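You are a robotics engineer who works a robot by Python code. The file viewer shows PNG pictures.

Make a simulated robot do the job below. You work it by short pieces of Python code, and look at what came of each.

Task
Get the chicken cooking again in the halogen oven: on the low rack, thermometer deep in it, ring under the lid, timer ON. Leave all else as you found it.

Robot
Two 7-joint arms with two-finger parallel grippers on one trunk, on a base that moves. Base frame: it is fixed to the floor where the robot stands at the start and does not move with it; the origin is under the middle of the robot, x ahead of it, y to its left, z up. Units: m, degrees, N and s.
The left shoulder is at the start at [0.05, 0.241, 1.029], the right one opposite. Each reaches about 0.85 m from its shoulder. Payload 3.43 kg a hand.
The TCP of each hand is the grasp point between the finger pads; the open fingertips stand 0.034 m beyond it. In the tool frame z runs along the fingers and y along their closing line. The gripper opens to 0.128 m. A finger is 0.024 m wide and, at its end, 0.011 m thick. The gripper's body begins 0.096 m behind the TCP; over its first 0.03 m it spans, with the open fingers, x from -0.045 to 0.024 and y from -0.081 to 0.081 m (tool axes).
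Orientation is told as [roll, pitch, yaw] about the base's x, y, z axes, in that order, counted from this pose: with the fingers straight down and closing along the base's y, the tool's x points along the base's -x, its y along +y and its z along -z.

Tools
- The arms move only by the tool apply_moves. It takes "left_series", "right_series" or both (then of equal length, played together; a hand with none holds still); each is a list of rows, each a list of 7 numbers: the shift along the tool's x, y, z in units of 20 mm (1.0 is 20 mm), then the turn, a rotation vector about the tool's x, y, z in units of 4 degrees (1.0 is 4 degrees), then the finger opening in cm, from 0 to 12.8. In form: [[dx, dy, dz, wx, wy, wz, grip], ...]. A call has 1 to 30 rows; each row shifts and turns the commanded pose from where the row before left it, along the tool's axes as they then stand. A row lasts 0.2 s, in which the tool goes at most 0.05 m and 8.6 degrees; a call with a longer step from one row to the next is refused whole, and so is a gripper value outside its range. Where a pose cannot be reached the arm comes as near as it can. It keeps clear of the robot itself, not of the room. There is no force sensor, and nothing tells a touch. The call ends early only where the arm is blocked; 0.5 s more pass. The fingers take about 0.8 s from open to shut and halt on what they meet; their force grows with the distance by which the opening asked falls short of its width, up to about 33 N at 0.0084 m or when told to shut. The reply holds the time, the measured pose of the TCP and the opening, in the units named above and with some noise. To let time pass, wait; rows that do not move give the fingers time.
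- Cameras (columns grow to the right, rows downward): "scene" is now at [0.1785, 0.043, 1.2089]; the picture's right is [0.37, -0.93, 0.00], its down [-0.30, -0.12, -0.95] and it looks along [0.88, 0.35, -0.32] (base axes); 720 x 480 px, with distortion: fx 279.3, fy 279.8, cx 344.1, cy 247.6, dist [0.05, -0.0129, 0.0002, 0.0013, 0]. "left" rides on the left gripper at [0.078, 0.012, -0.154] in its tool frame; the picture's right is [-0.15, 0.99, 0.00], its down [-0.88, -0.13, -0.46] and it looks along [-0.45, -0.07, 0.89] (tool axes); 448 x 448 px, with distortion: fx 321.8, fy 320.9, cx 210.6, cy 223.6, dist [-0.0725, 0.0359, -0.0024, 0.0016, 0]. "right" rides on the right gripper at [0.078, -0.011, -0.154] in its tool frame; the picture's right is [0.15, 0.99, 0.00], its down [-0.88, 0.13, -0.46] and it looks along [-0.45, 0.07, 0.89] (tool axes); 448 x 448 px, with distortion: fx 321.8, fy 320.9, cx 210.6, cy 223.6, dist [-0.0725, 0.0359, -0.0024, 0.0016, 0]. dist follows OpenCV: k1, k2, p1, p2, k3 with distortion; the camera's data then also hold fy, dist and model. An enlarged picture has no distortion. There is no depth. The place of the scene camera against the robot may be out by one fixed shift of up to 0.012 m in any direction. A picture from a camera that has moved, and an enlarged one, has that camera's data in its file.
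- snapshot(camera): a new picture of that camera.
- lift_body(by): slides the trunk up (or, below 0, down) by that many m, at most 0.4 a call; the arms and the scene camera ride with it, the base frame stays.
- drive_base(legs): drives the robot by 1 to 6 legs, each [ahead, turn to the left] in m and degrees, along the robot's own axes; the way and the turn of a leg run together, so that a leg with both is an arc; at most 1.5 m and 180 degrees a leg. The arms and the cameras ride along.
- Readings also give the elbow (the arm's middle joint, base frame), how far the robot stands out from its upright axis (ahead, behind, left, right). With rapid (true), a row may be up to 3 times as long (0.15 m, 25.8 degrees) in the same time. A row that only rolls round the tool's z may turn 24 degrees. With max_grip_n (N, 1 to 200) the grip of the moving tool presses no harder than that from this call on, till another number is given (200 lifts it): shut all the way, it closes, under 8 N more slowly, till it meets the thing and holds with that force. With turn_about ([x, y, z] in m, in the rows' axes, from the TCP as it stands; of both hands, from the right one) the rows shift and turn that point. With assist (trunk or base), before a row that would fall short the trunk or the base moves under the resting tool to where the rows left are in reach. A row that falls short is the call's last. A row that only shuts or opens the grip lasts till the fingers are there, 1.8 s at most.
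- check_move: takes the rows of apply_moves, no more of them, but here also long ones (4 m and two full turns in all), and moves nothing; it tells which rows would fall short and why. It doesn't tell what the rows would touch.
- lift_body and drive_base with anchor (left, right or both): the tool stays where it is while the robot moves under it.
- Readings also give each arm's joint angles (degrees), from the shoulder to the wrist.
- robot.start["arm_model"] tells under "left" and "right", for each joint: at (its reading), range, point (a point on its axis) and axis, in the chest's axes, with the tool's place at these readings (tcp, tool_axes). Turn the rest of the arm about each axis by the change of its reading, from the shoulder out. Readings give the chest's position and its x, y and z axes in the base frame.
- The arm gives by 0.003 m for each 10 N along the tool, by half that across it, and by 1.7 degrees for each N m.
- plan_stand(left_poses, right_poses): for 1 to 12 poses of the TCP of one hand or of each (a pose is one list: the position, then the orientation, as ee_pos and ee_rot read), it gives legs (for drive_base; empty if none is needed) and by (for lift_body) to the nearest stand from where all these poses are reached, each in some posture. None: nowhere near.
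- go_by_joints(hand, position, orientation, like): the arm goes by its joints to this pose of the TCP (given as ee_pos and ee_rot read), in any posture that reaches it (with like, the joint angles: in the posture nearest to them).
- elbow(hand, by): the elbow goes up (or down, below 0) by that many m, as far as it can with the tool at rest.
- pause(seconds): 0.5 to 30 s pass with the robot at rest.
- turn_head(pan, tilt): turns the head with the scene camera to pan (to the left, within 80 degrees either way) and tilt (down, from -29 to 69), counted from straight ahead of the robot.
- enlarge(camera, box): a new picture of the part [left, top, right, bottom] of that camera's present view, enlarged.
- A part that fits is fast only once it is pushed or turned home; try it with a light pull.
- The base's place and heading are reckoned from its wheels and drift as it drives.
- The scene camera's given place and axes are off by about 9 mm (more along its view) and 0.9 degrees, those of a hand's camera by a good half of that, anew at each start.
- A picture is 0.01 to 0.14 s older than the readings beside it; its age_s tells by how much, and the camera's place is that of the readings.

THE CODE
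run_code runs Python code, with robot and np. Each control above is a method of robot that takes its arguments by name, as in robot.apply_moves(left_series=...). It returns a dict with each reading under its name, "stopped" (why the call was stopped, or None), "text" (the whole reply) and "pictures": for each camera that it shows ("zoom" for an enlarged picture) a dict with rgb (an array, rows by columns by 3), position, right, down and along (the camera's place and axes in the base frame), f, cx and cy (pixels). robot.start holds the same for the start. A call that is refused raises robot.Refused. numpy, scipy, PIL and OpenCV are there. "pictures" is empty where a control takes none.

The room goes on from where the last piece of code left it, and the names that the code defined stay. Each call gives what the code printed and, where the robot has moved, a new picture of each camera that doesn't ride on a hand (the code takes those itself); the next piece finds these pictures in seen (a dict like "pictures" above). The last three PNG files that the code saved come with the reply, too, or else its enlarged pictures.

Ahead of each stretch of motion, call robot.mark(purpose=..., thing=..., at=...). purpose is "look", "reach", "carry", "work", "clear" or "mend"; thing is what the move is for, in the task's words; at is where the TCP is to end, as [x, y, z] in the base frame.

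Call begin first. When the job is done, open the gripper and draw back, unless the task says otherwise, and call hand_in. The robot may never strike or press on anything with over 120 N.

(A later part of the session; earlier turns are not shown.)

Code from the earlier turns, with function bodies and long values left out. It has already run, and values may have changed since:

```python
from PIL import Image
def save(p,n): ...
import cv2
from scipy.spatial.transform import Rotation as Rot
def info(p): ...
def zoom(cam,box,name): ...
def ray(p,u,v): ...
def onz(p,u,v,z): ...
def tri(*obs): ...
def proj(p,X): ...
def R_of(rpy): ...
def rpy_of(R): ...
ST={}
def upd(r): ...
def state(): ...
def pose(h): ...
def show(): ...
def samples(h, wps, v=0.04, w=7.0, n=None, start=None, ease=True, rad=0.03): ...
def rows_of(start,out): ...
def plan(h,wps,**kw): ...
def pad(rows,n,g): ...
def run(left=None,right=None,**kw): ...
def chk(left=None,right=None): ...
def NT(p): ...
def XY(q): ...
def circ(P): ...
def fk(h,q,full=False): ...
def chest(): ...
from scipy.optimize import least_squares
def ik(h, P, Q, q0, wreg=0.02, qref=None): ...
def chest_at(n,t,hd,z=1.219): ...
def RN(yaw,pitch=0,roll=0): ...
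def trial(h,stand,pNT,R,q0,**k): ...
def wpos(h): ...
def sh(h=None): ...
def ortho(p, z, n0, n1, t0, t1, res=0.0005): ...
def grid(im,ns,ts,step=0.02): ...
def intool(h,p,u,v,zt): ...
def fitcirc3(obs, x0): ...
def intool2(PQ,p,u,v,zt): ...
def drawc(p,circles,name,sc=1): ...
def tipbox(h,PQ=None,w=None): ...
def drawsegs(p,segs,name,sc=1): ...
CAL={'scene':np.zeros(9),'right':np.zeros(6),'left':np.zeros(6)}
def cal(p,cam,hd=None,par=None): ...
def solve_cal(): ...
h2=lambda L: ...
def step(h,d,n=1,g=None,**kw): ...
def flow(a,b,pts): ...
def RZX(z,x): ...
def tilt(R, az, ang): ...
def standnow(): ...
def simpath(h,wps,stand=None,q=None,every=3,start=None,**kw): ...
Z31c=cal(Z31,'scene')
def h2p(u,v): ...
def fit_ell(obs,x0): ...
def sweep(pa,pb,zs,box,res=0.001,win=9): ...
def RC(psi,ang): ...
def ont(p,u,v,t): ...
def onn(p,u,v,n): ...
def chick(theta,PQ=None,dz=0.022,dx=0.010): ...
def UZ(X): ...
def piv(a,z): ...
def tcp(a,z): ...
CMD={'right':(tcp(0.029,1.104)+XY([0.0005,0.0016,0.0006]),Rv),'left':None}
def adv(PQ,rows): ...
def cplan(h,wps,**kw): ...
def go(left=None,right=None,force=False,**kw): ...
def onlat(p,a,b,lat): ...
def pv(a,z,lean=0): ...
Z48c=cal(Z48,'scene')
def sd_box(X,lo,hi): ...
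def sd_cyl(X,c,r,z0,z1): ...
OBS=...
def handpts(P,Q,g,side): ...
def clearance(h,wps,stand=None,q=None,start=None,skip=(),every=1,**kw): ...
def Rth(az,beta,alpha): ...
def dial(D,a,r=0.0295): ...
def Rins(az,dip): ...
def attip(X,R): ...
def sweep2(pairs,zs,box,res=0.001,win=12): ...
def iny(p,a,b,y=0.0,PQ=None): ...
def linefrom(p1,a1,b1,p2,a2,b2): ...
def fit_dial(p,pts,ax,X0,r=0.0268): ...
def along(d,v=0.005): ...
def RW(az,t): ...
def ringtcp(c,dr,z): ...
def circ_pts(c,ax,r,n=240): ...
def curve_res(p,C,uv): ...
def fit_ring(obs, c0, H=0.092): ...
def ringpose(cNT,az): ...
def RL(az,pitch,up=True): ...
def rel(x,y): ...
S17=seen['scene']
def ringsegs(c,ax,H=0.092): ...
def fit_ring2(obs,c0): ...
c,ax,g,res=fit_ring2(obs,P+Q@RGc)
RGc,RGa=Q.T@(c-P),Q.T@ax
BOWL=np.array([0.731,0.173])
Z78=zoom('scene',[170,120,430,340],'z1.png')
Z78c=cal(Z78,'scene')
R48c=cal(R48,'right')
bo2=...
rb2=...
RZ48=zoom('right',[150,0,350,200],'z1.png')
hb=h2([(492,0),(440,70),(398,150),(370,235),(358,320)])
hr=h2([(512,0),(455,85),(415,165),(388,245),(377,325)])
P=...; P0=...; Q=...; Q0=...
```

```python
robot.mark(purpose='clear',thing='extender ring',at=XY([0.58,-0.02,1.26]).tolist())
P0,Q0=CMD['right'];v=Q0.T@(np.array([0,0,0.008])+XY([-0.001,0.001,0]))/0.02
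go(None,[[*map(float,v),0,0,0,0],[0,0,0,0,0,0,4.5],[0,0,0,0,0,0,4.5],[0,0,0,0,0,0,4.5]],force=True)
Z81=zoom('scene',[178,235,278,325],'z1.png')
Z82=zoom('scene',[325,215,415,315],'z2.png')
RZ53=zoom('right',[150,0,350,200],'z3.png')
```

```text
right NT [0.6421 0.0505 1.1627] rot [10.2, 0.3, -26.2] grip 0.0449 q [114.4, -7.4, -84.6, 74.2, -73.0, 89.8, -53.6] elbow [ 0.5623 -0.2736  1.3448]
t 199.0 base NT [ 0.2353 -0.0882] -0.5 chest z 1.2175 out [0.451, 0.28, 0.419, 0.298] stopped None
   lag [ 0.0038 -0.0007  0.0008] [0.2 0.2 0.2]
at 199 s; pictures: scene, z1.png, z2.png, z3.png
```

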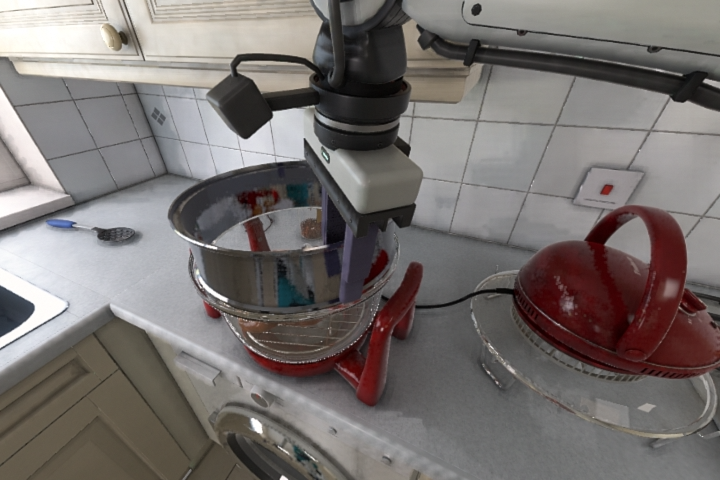

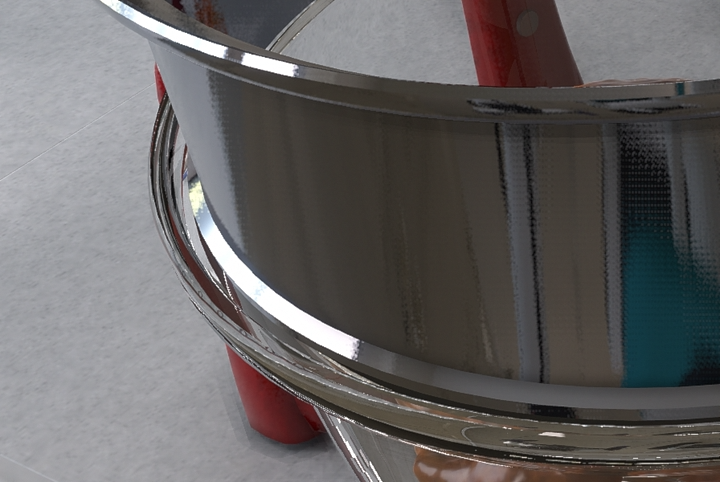

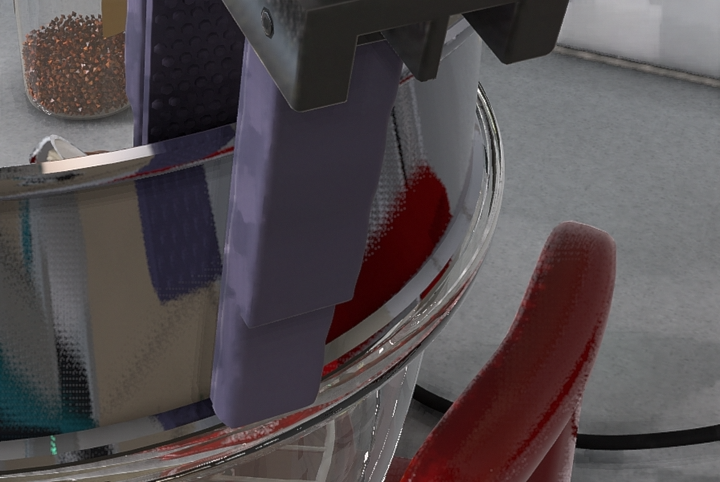

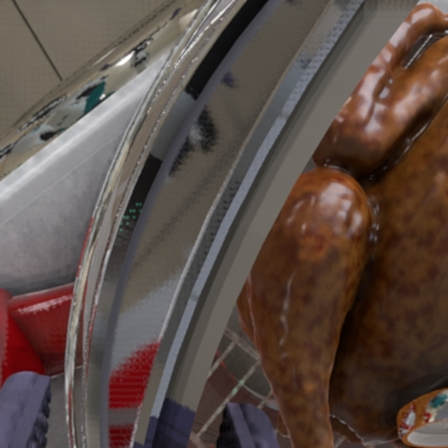

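```python
Z83=zoom('scene',[160,140,415,350],'z1.png');Z83c=cal(Z83,'scene')
im=cv2.resize(Z83['rgb'],None,fx=2,fy=2,interpolation=cv2.INTER_CUBIC);Image.fromarray(im).save('z1.png')
R54=robot.snapshot(camera='right')['pictures']['right'];R54c=cal(R54,'right');Image.fromarray(R54['rgb']).resize((896,896),Image.BICUBIC).save('r.png')
```

```text
at 199 s; pictures: z1.png, r.png
```

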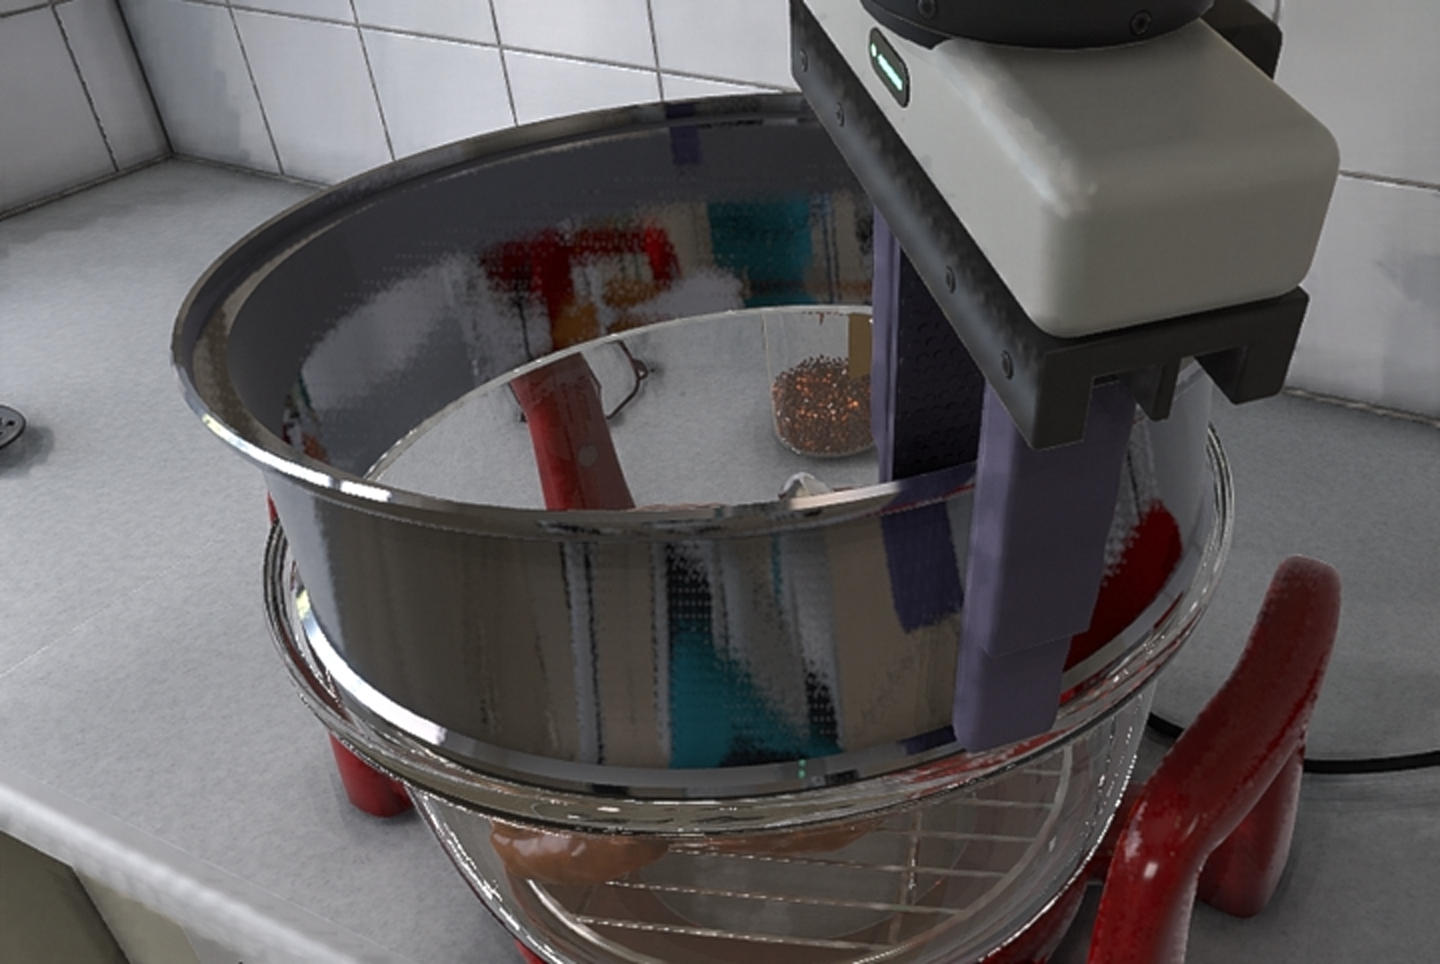

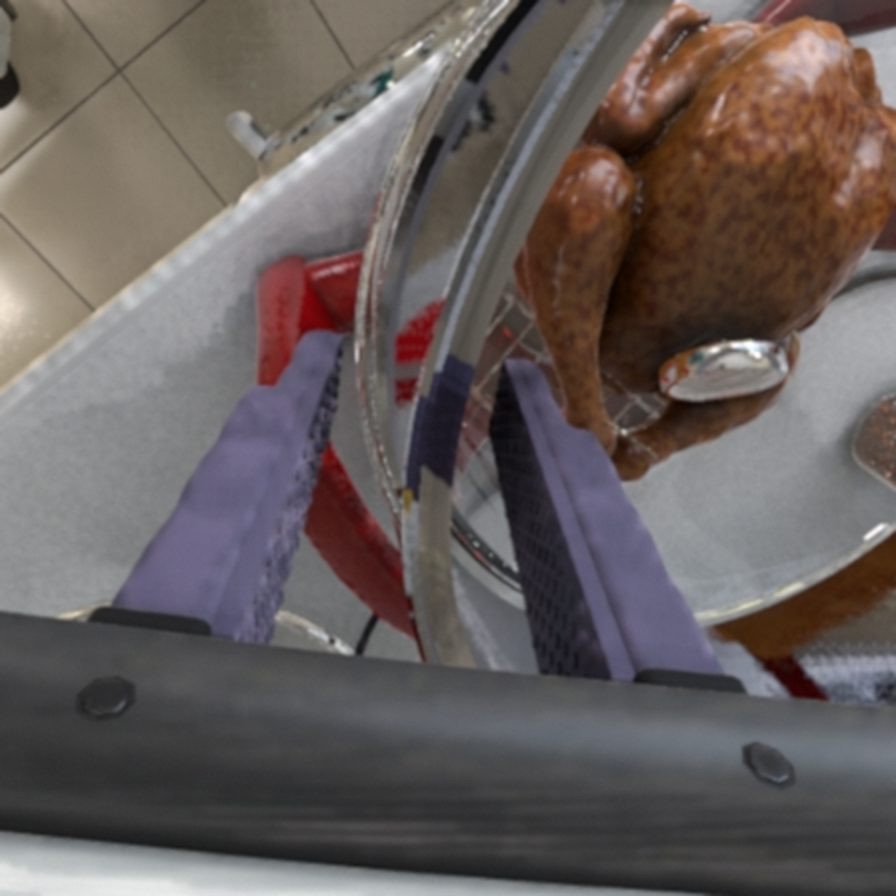

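```python
def fit_ring3(obs,c0,g):
    def f(x):
        ax=np.array([x[3],x[4],1.]);ax/=np.linalg.norm(ax);o=[]
        G={'top':(g[0],g[1]),'bot':(0.001,g[2]),'in':(0.0,g[3])}
        for p,k,uv in obs: o+=curve_res(p,circ_pts(x[:3]+ax*G[k][0],ax,G[k][1],360),uv)
        return np.array(o)
    s=least_squares(f,np.r_[c0,0,0],x_scale=[.01,.01,.01,.05,.05]);ax=np.array([*s.x[3:5],1.]);return s.x[:3],ax/np.linalg.norm(ax),s.fun
GG=g
obs=[(Z83c,'top',h2([(172,350),(190,290),(260,222),(400,160),(560,118),(700,98),(795,92),(205,425),(290,475),(420,510),(580,524),(740,518),(870,498),(960,472)])),
(Z83c,'bot',h2([(298,610),(320,665),(380,720),(470,765),(580,790),(700,796),(820,785),(930,757),(1080,690),(1160,625),(1198,560)])),
(Z83c,'in',h2([(370,470),(450,402),(560,348),(700,315),(850,303)])),
(R54c,'bot',h2([(520,0),(455,85),(412,165),(385,250),(372,340),(385,440)])),(R54c,'top',h2([(598,0),(530,100),(478,195),(440,290),(415,400),(405,500),(412,600),(425,660)])),(R54c,'in',h2([(710,630),(780,607),(850,575),(893,545)]))]
c,ax,res=fit_ring3(obs,XY([0.737,0.172,1.095]),GG);print(NT(c),NT(ax),np.degrees(np.arccos(ax[2])),np.degrees(np.arctan2(NT(ax)[1],NT(ax)[0])),res.round(1))
```

```text
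[0.7357 0.1719 1.0942] [0.0239 0.0394 0.9989] 2.642447451260858 58.791587060452954 [ 2.3  0.1 -1.8 -0.5  0.2  0.8  1.1  1.4  0.8  0.2 -0.3 -0.8 -0.7  0.3 -1.2 -0.8  0.5  0.2  0.2  0.2 -0.1  0.4  0.4  0.8  2.9  1.   0.2 -0.1  2.
  2.3  0.8 -0.4 -1.2 -1.1 -1.1  0.9  0.5 -0.5 -1.2 -1.4 -0.6 -0.   0.7  0.5  0.6  0.  -2.7 -2.9]
at 199 s; pictures: none, as the robot has not moved
```

```python
robot.mark(purpose='work',thing='extender ring into the seat',at=(CMD['right'][0]+XY([0.012,0.016,0])).tolist())
P0,Q0=CMD['right'];dirn=XY([np.cos(np.radians(52)),np.sin(np.radians(52)),0])
go(None,cplan('right',[(P0+dirn*0.013,Q0,4.5,0.008),(P0+dirn*0.020,Q0,4.5,0.003)],ease=False),force=True)
Z84=zoom('scene',[160,140,415,350],'z1.png');Z84c=cal(Z84,'scene')
im=cv2.resize(Z84['rgb'],None,fx=2,fy=2,interpolation=cv2.INTER_CUBIC);Image.fromarray(im).save('z1.png')
```

```text
right NT [0.6522 0.0649 1.1622] rot [10.2, 0.3, -26.2] grip 0.0452 q [114.1, -10.8, -85.0, 67.7, -73.4, 90.2, -56.6] elbow [ 0.5592 -0.2538  1.3395]
t 200.3 base NT [ 0.2353 -0.0882] -0.5 chest z 1.2175 out [0.464, 0.28, 0.419, 0.3] stopped None
   lag [ 0.0015 -0.0021  0.0003] [0.2 0.2 0.2]
at 200 s; pictures: scene, z1.png
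```

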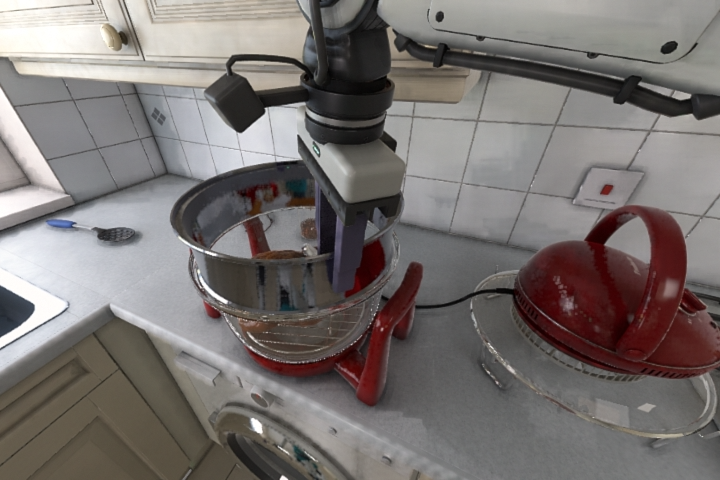

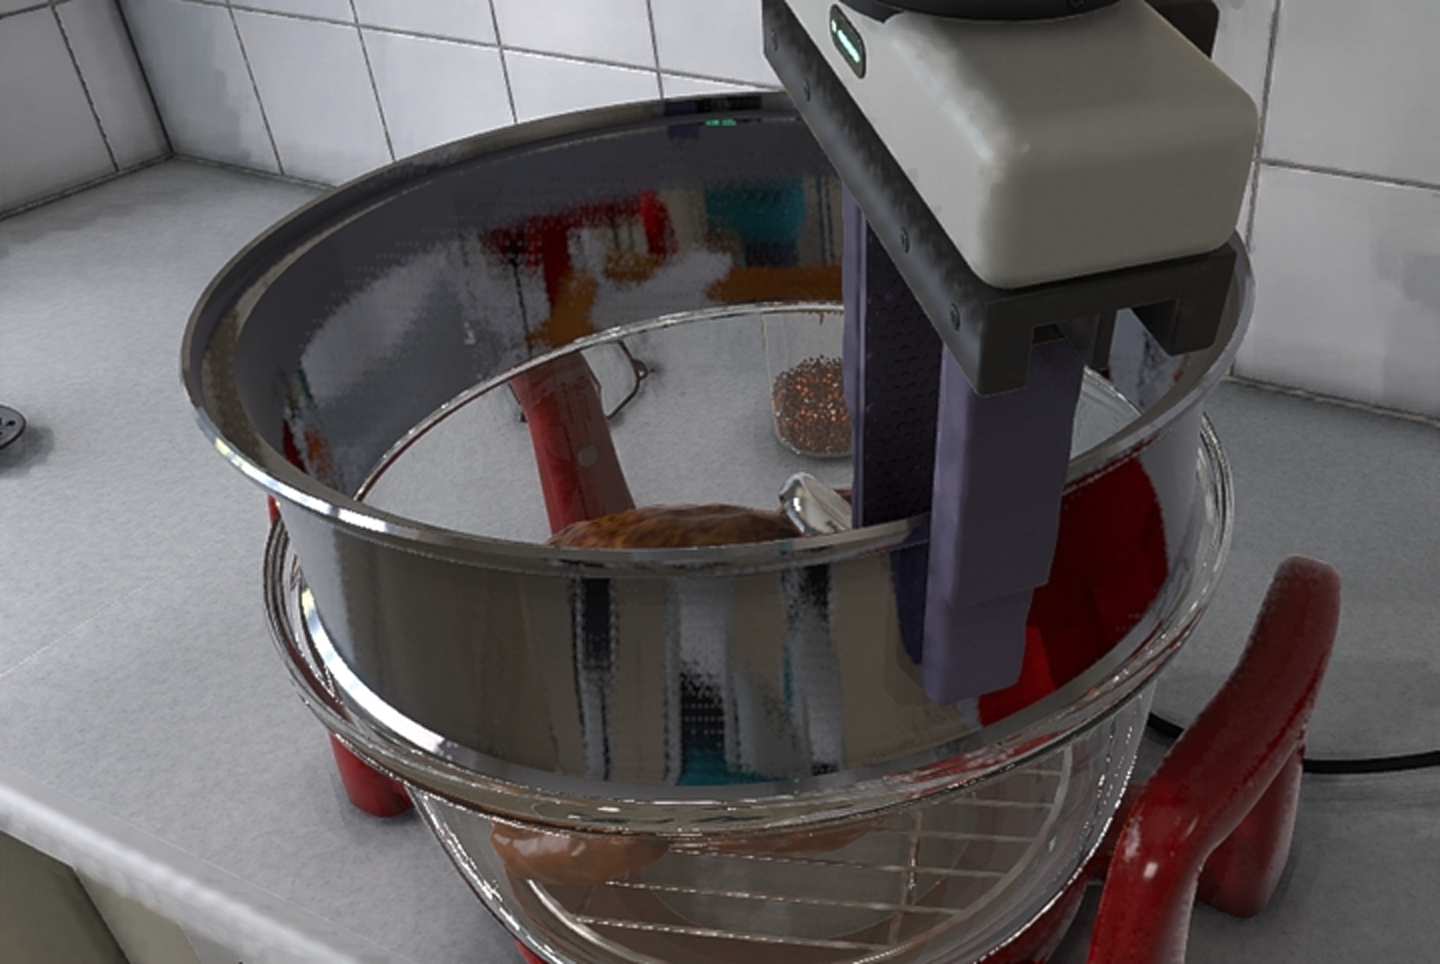

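```python
obs=[(Z84c,'top',h2([(181,360),(200,295),(265,225),(400,160),(560,117),(700,97),(785,92),(205,435),(290,497),(420,543),(580,564),(740,562),(870,540),(1100,462),(1200,385),(1252,290)])),
(Z84c,'bot',h2([(300,615),(325,675),(385,730),(470,772),(1100,690),(1160,628),(1195,565)])),
(Z84c,'in',h2([(360,487),(440,405),(560,345),(700,310),(835,301)]))]
c,ax,res=fit_ring3(obs,XY([0.737,0.172,1.09]),GG);print(NT(c),NT(ax),np.degrees(np.arccos(ax[2])),np.degrees(np.arctan2(NT(ax)[1],NT(ax)[0])),res.round(1))
RINGC=NT(c)
if np.degrees(np.arccos(ax[2]))<1.2:
    robot.mark(purpose='clear',thing='extender ring',at=XY([0.45,-0.50,1.02]).tolist())
    P0,Q0=CMD['right']
    wps=[(P0-dirn*0.014+np.array([0,0,0.012]),Q0,4.5,0.015),(P0-dirn*0.03+np.array([0,0,0.075]),Q0,4.5,0.03),(XY([0.58,-0.12,1.21]),tilt(RN(-40),30,14),6),(XY([0.56,-0.38,1.10]),tilt(RN(-40),0,16),8),(XY([0.47,-0.56,1.02]),tilt(RN(-50),-30,12),9)]
    clearance('right',wps,skip=('bowl',),every=2)
    if go(None,cplan('right',wps)):
        S18=robot.snapshot(camera='scene')['pictures']['scene']
        Z85=zoom('scene',[460,190,720,470],'z1.png');Z85c=cal(Z85,'scene')
        Z86=zoom('scene',[150,140,430,390],'z2.png');Z86c=cal(Z86,'scene')
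        robot.mark(purpose='look',thing='lid',at=ST['right_ee_pos'])
        upd(robot.turn_head(pan=-15,tilt=30))
```

```text
[0.7407 0.1791 1.0851] [0.0055 0.0022 1.    ] 0.3375243675743156 21.949031014644532 [ 1.8  0.  -2.2 -1.2 -0.5 -0.7 -1.   1.1  0.9 -0.1 -0.7 -1.2 -0.5  0.1  2.1  1.4 -1.8 -1.3  0.1  0.9 -0.9 -0.3 -0.5  2.6  0.6  0.6  1.   0.8]
0 [0.647 0.063 1.167] q [115 -10 -85  69 -73  90 -56] e0.000 el [ 0.56 -0.26  1.34] hand handleR 0.054 arm cupknob 0.179
2 [0.636 0.049 1.21 ] q [119  -8 -81  69 -70  94 -56] e0.000 el [ 0.55 -0.27  1.37] hand handleR 0.096 arm cupknob 0.197
4 [0.62  0.005 1.231] q [120   0 -79  80 -69  96 -53] e0.000 el [ 0.55 -0.31  1.38] hand handleR 0.117 arm cupknob 0.231
6 [ 0.596 -0.069  1.218] q [120  14 -78 100 -68  96 -49] e0.000 el [ 0.55 -0.39  1.37] hand handleR 0.117 arm lidhandle 0.270
8 [ 0.578 -0.142  1.201] q [118  28 -76 115 -68  96 -49] e0.000 el [ 0.53 -0.46  1.36] hand handleR 0.120 arm lidhandle 0.295
10 [ 0.573 -0.215  1.17 ] q [116  42 -77 126 -70  97 -53] e0.000 el [ 0.5  -0.52  1.33] hand handleR 0.152 arm lidhandle 0.310
12 [ 0.567 -0.287  1.139] q [112  57 -78 135 -73  98 -61] e0.000 el [ 0.45 -0.58  1.29] hand lidhandle 0.140 arm lidhandle 0.310
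14 [ 0.562 -0.359  1.109] q [109  74 -79 140 -79  98 -74] e0.000 el [ 0.38 -0.62  1.25] hand lidhandle 0.140 arm lidhandle 0.325
16 [ 0.537 -0.426  1.079] q [112  91 -87 141 -82  98 -87] e0.004 el [ 0.3  -0.64  1.22] hand counter 0.153 arm lidhandle 0.353
17 [ 0.521 -0.459  1.065] q [115  99 -92 141 -84  99 -94] e0.005 el [ 0.26 -0.64  1.21] hand counter 0.141 arm lidhandle 0.371
18 [ 0.504 -0.491  1.05 ] q [ 116  107  -95  141  -88  100 -100] e0.004 el [ 0.22 -0.63  1.18] hand counter 0.130 arm counter 0.365
20 [ 0.476 -0.549  1.025] q [ 114  119  -96  140  -96  100 -112] e0.000 el [ 0.16 -0.61  1.16] hand counter 0.117 arm counter 0.359
21 [ 0.47 -0.56  1.02] q [ 113  121  -97  139  -97  100 -114] e0.000 el [ 0.15 -0.6   1.16] hand counter 0.115 arm counter 0.358
right NT [ 0.4711 -0.5603  1.0199] rot [4.2, -11.2, -33.4] grip 0.0932 q [102.8, 120.7, -89.7, 138.4, -94.6, 94.2, -113.7] elbow [ 0.1421 -0.6047  1.1839]
t 205.3 base NT [ 0.2353 -0.0882] -0.5 chest z 1.2175 out [0.296, 0.28, 0.419, 0.573] stopped None
   lag [ 0.0011 -0.0003 -0.0001] [-0.   0.1 -0. ]
at 207 s; pictures: scene, z1.png, z2.png
```

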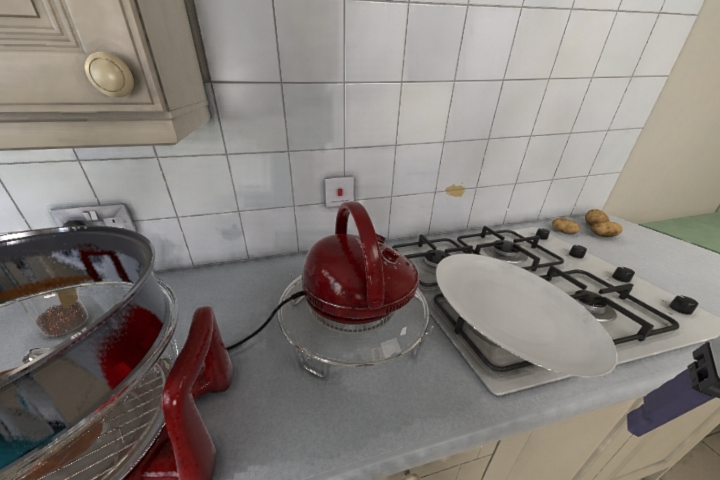

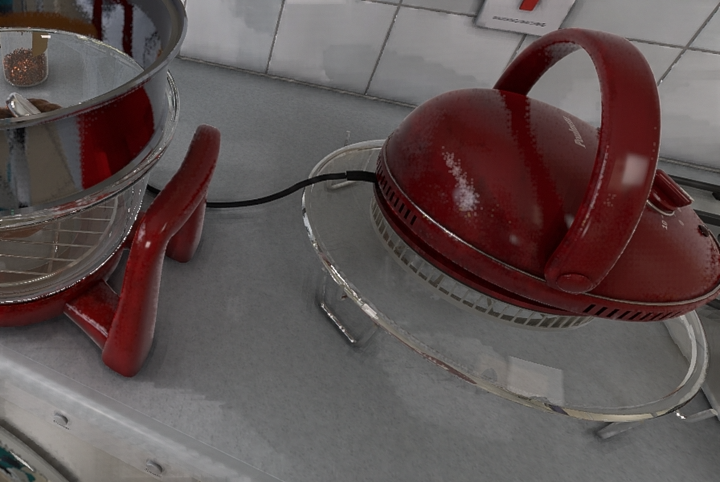

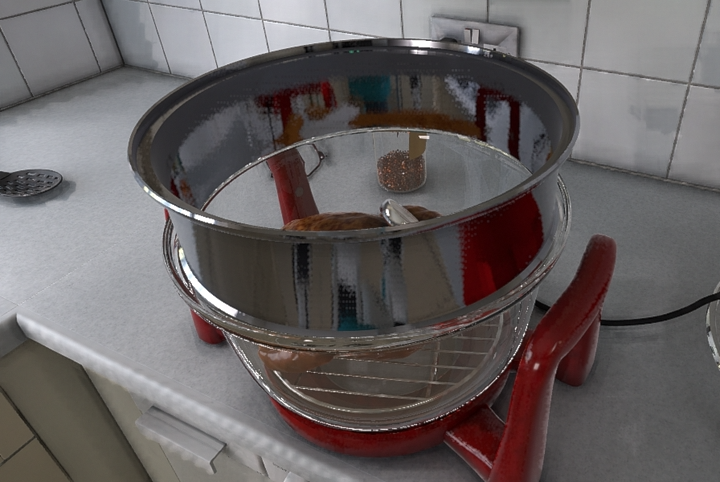

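```python
S19=seen['scene'];S19c=cal(S19,'scene')
Z87=zoom('scene',[265,190,445,390],'z1.png');Z87c=cal(Z87,'scene')
Z88=zoom('scene',[315,195,425,315],'z2.png');Z88c=cal(Z88,'scene')
for p,n in ((Z87,'z1.png'),(Z88,'z2.png')): Image.fromarray(cv2.resize(p['rgb'],None,fx=2,fy=2,interpolation=cv2.INTER_CUBIC)).save(n)
print(Z87['rgb'].shape,Z88['rgb'].shape,NT(Z87c['position']),NT(Z85c['position']))
```

```text
(482, 720, 3) (482, 720, 3) [ 0.4144 -0.1305  1.3661] [ 0.4114 -0.0541  1.3565]
at 207 s; pictures: z1.png, z2.png
```

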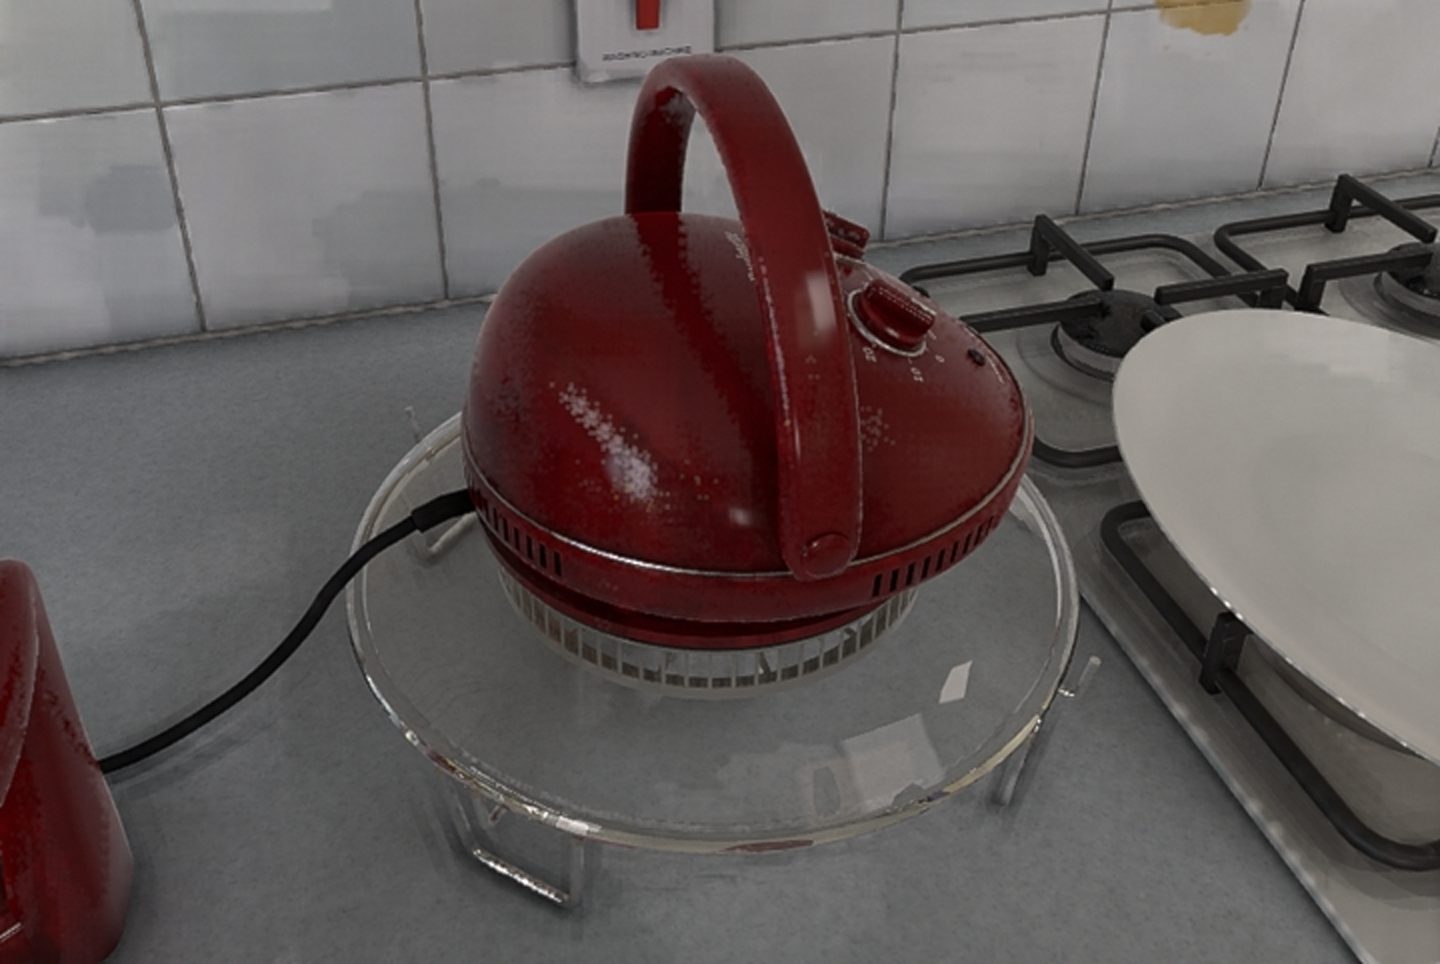

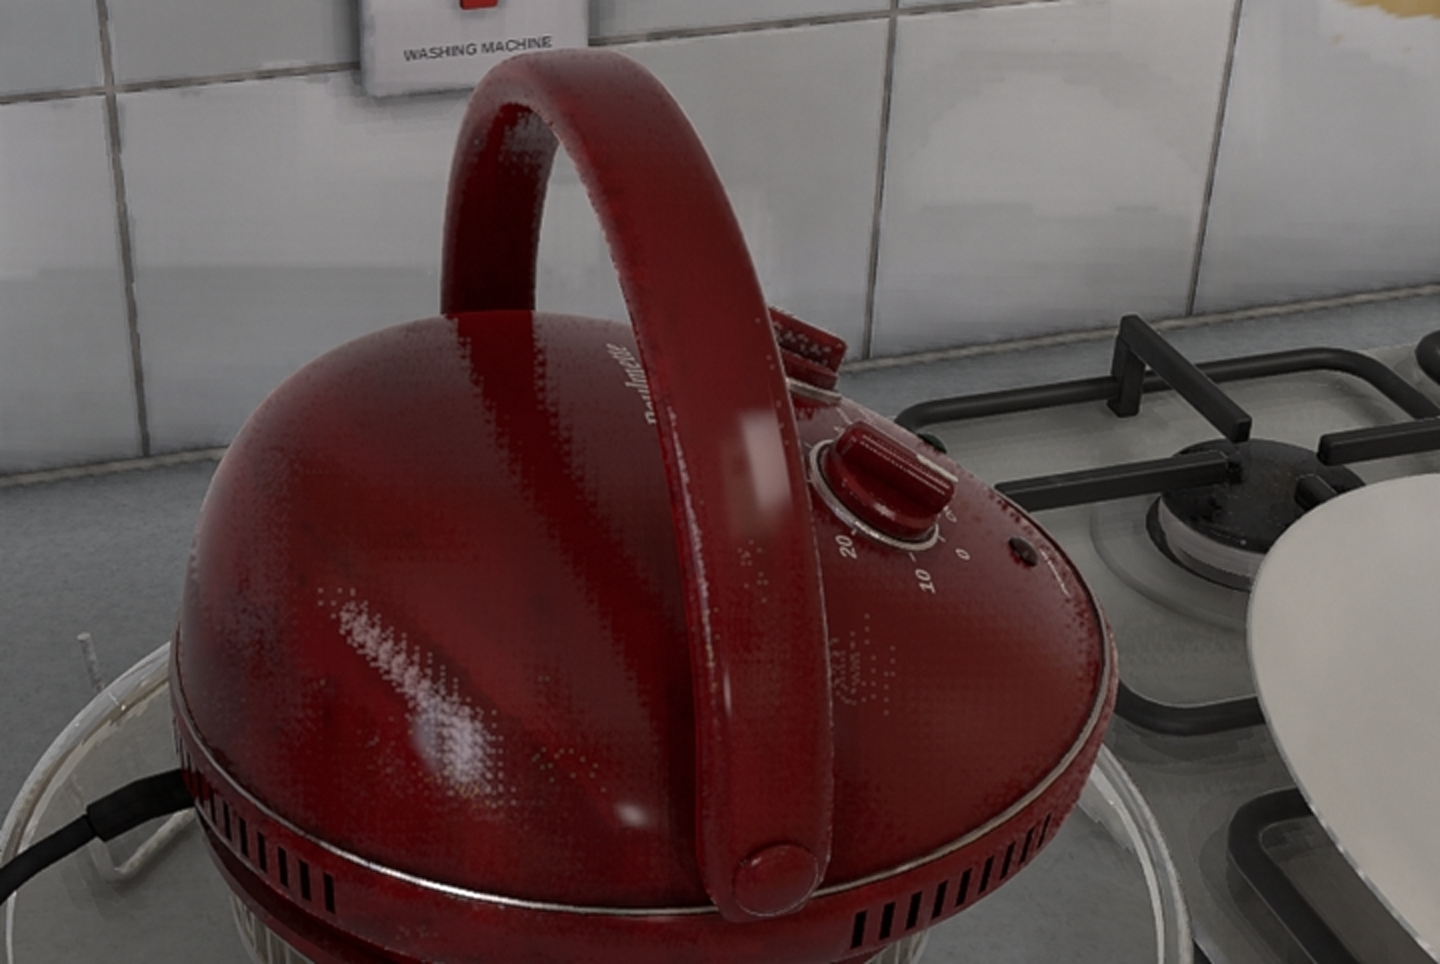

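```python
import inspect
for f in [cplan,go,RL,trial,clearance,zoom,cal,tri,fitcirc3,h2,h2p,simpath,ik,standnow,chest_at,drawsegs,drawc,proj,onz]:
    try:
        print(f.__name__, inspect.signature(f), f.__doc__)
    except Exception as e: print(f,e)
print(OBS)
print(CAL)
print(standnow(), pose('left'), pose('right'))
print(ST.keys())
```

```text
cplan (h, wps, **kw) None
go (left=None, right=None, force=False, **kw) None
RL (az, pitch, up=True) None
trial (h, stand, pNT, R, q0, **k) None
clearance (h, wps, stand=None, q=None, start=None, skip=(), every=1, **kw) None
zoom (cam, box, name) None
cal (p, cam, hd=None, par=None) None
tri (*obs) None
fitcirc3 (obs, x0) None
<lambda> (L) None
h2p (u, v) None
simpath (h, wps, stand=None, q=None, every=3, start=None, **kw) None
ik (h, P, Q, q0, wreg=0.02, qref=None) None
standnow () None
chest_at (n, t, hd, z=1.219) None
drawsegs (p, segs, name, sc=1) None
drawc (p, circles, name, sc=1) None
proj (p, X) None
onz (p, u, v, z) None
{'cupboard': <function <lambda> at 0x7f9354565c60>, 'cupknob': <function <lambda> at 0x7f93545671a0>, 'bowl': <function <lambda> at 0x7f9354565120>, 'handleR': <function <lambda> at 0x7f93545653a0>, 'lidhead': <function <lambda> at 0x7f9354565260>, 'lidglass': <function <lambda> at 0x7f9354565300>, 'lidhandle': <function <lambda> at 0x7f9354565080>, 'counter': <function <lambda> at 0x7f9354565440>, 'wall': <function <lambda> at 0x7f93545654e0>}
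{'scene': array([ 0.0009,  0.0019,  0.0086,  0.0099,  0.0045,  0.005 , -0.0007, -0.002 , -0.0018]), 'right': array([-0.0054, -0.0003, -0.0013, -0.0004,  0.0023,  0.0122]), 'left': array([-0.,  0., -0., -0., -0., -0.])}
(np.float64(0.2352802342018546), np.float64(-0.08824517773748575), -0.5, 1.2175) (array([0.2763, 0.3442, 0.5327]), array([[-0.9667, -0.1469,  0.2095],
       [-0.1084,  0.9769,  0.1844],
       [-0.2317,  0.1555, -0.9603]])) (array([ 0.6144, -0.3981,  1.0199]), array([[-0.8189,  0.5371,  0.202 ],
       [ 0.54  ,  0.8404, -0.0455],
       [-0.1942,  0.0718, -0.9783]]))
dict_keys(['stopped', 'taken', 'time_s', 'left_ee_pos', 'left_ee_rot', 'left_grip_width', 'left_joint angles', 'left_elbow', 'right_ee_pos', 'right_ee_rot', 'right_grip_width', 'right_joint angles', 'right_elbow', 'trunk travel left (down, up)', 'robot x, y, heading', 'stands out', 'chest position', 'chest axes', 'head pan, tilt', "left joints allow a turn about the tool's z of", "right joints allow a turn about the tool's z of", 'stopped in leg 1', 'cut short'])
at 207 s; pictures: none, as the robot has not moved
```

```python
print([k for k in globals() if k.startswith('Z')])
for nm in ['Z85c','Z87c','Z88c','Z48c','Z31c']:
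    p=globals()[nm]
    print(nm, p['rgb'].shape, NT(p['position']), p['f'], p['cx'],p['cy'], NT(p['along']))
r=robot.snapshot(camera='scene'); S90=r['pictures']['scene']; save(S90,'s90.png') if 'save' in globals() else None
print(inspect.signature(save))
```

```text
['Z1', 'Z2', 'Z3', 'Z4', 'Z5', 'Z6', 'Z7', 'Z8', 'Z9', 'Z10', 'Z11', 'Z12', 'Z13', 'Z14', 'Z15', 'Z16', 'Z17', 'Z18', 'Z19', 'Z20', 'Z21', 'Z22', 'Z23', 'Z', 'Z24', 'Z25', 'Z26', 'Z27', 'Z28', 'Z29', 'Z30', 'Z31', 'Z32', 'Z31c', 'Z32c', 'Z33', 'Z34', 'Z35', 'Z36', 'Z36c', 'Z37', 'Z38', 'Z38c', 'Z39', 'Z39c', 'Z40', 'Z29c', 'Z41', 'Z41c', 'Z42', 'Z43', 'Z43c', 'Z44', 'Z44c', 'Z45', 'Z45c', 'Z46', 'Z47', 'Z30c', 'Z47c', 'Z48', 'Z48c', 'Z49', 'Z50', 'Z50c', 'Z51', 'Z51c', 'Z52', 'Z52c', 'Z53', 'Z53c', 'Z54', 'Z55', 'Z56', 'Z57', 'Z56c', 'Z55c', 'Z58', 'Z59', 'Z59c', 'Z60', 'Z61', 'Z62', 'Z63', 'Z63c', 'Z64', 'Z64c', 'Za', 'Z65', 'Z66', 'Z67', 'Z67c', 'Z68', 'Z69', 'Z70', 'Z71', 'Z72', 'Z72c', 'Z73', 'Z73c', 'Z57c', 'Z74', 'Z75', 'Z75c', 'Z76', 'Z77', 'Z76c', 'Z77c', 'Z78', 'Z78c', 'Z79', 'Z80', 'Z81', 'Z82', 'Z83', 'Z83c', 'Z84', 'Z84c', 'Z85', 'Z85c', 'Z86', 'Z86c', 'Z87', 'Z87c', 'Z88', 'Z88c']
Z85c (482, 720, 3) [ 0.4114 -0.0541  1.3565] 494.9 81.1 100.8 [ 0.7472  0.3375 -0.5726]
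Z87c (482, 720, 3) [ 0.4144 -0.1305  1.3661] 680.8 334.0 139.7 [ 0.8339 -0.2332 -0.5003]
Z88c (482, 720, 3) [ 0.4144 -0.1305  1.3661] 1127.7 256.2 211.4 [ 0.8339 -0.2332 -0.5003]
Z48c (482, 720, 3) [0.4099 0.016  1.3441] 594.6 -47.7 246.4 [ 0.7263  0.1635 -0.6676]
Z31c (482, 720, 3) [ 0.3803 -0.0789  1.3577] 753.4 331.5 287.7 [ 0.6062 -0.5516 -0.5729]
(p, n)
at 207 s; pictures: s90.png
```

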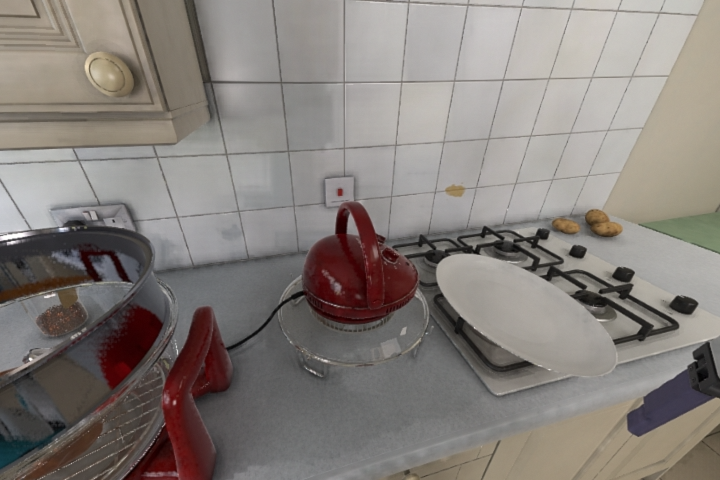

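```python
from PIL import Image
def big(p,name,sc=2):
    im=Image.fromarray(p['rgb']); im=im.resize((im.width*sc,im.height*sc),Image.LANCZOS); im.save(name)
big(Z87c,'a87.png');big(Z88c,'a88.png');big(Z85c,'a85.png')
```

```text
at 207 s; pictures: a87.png, a88.png, a85.png
```

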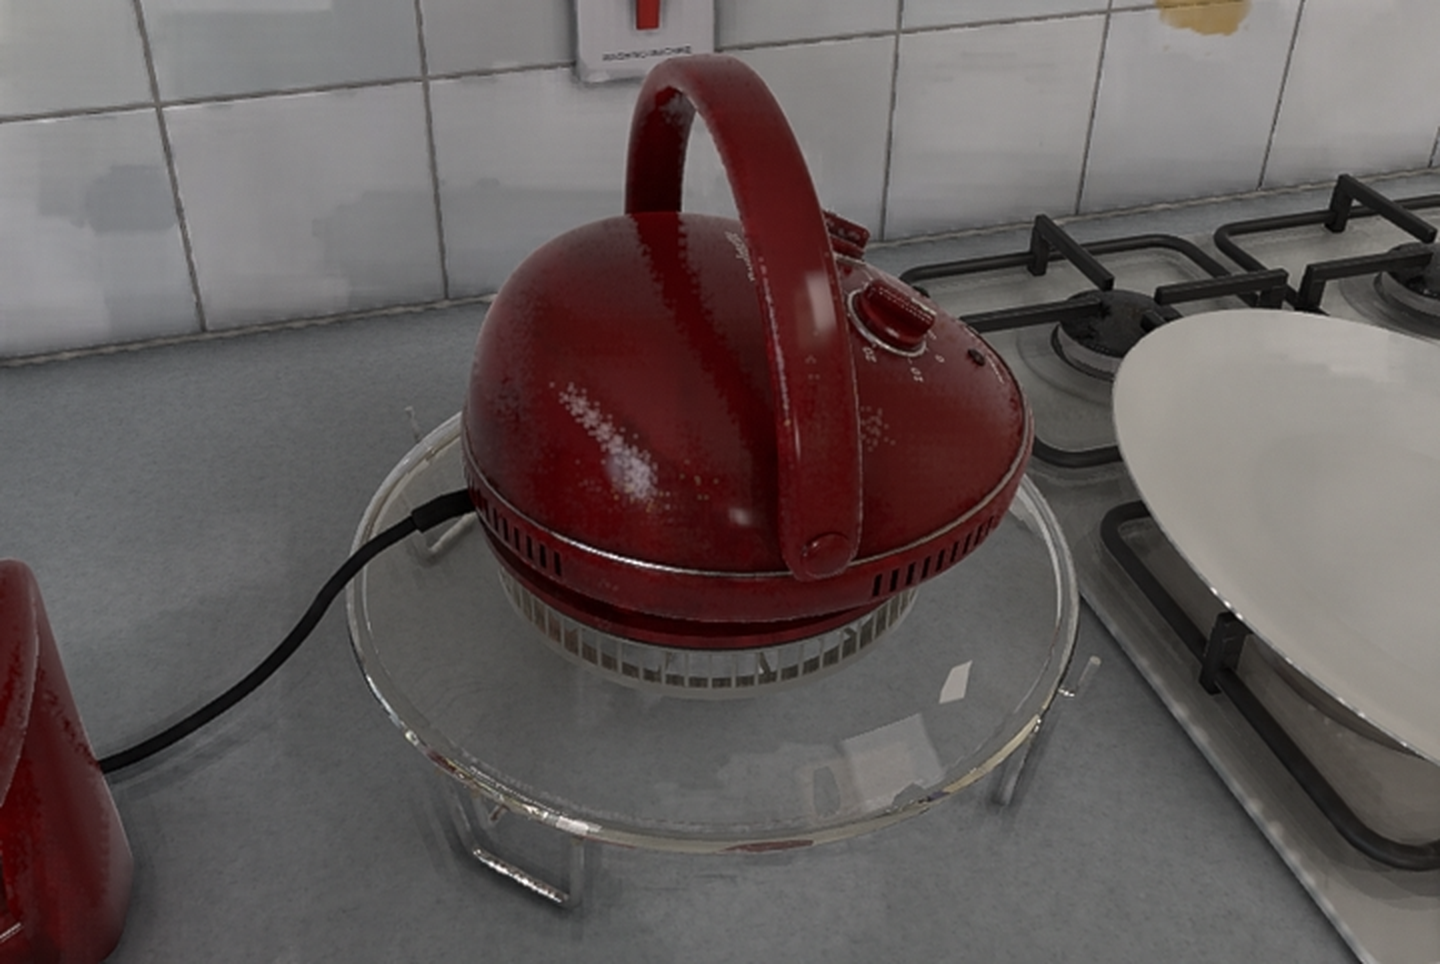

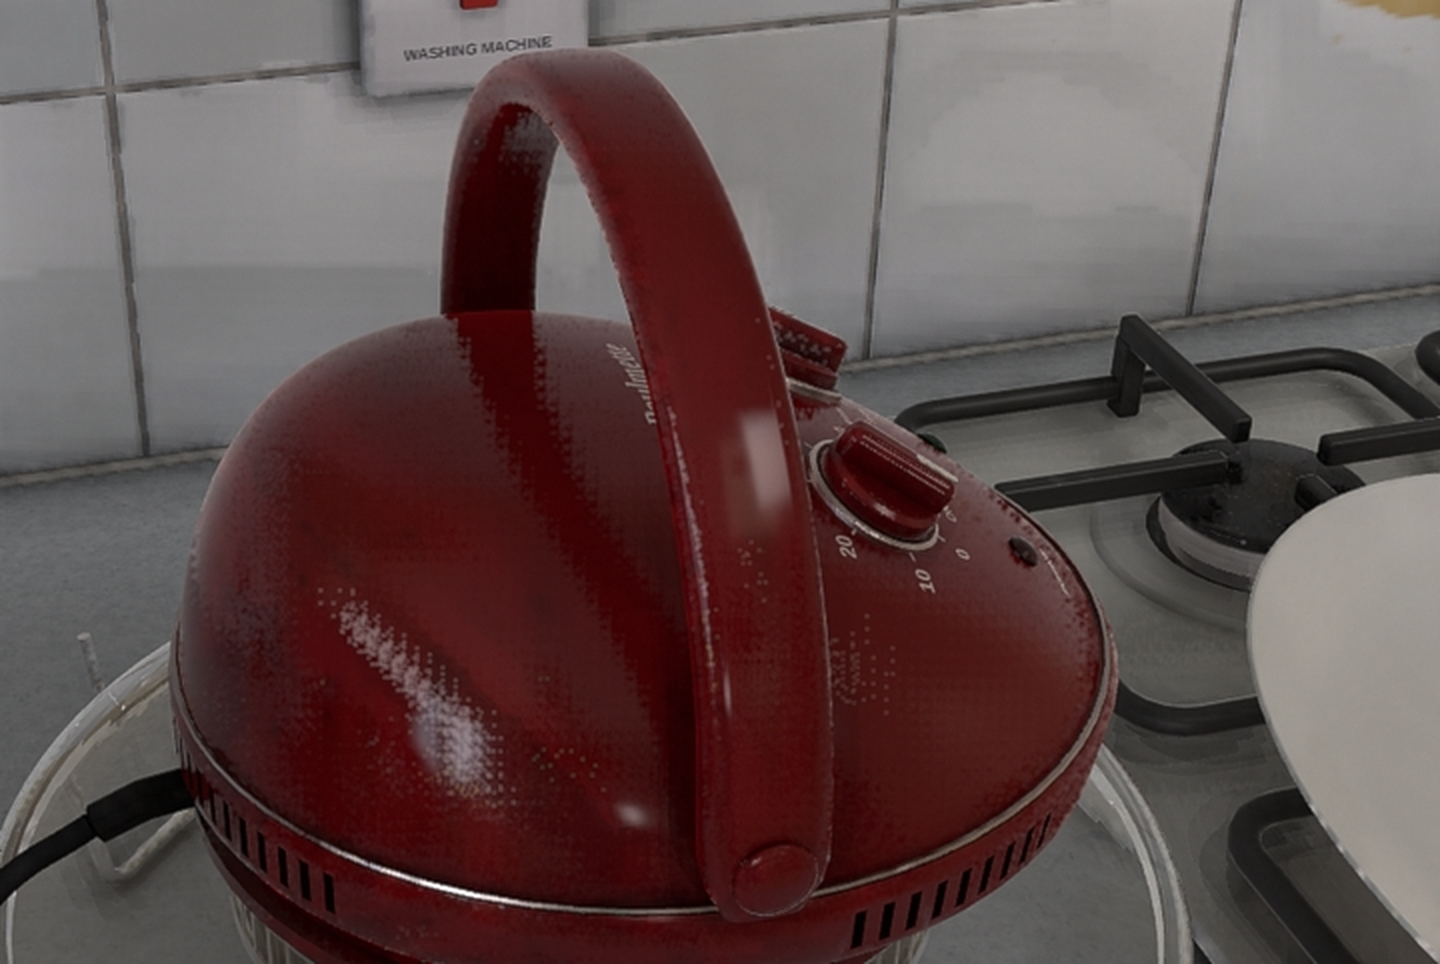

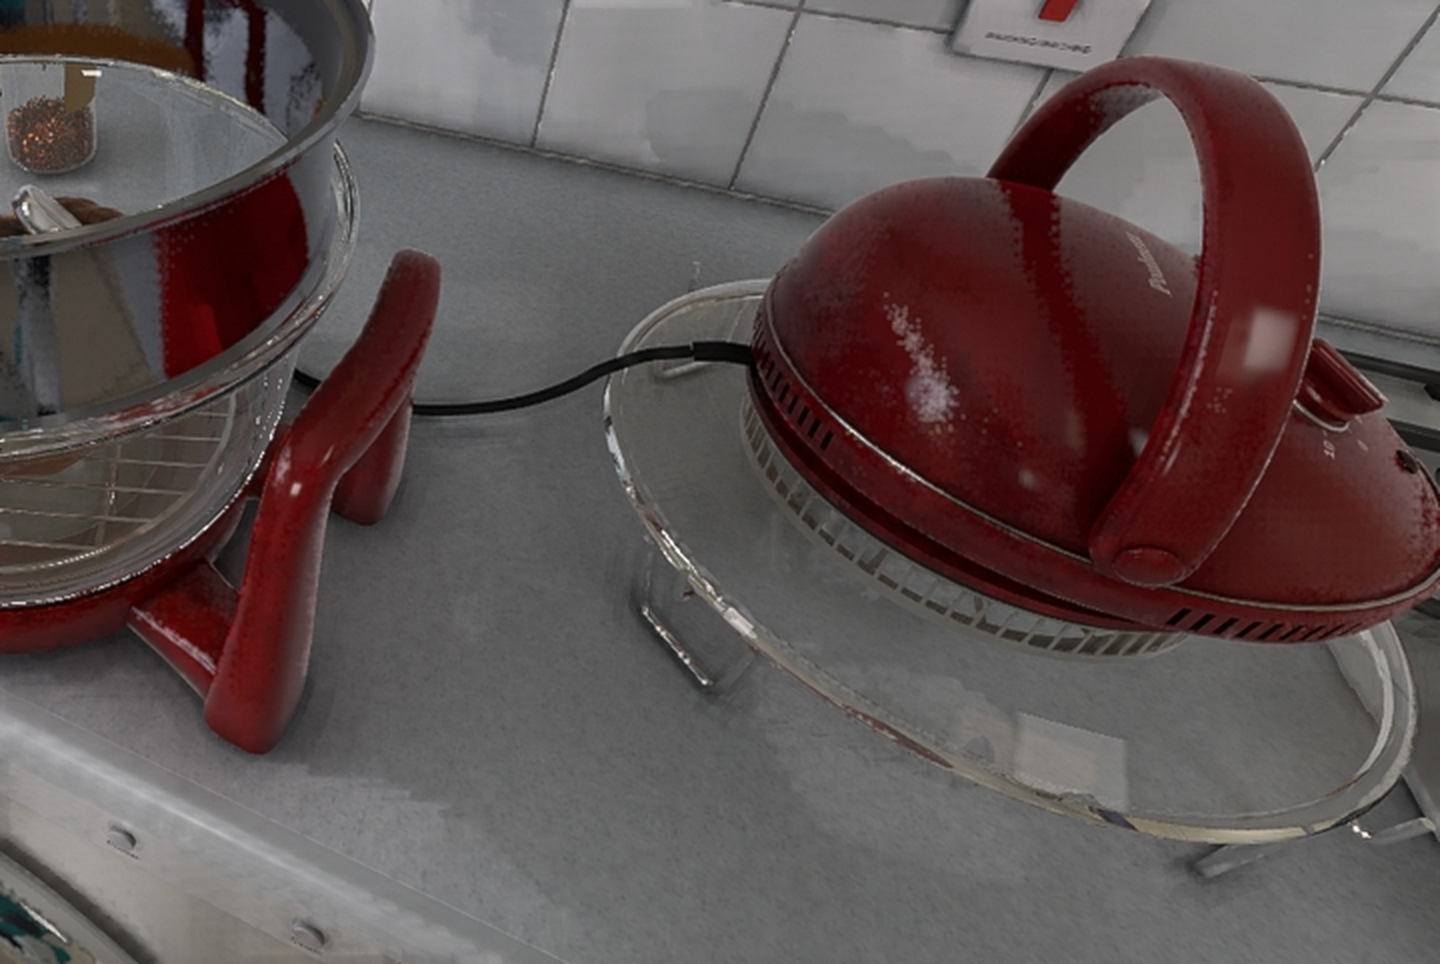

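```python
import dis
rim87=h2([(348,600),(352,640),(400,730),(450,778),(560,832),(650,849),(740,853),(830,842),(920,814),(1000,760),(1040,715),(1070,660),(1080,600),(1066,540),(1030,478),(420,440),(375,495),(354,550)])
rim85=h2([(604,400),(612,460),(650,540),(720,620),(800,690),(900,750),(1000,793),(1100,824),(1230,842),(1320,833),(1390,790),(1419,720),(1410,660),(625,335),(680,296),(760,279)])
print(rim87[:2])
try:
    print(fitcirc3([(Z87c,rim87),(Z85c,rim85)],[0.866,-0.274,0.957,0.16]))
except Exception as e: print('err',e)
print('pivot',tri((Z85c,*h2p(1145,566)),(Z87c,*h2p(826,553))))
print('pivot',tri((Z85c,*h2p(1145,566)),(Z88c,*h2p(776,880))))
print('lamp',tri((Z85c,*h2p(1407,461)),(Z88c,*h2p(1024,551))))
print('cord boot',tri((Z85c,*h2p(692,352)),(Z88c,*h2p(90,822))))
big(Z48c,'a48.png');big(Z31c,'a31.png')
```

```text
[(173.75, 299.75), (175.75, 319.75)]
(array([ 0.8519, -0.2706,  0.9675,  0.1571]), np.float64(2.521424824586778))
pivot (array([ 0.7817, -0.047 ,  1.0608]), [0.0, 0.0])
pivot (array([ 0.782 , -0.0473,  1.06  ]), [0.0004, 0.0004])
lamp (array([ 0.8956, -0.1162,  1.065 ]), [0.0005, 0.0005])
cord boot (array([0.8549, 0.1091, 1.011 ]), [0.0004, 0.0004])
at 207 s; pictures: a48.png, a31.png
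```

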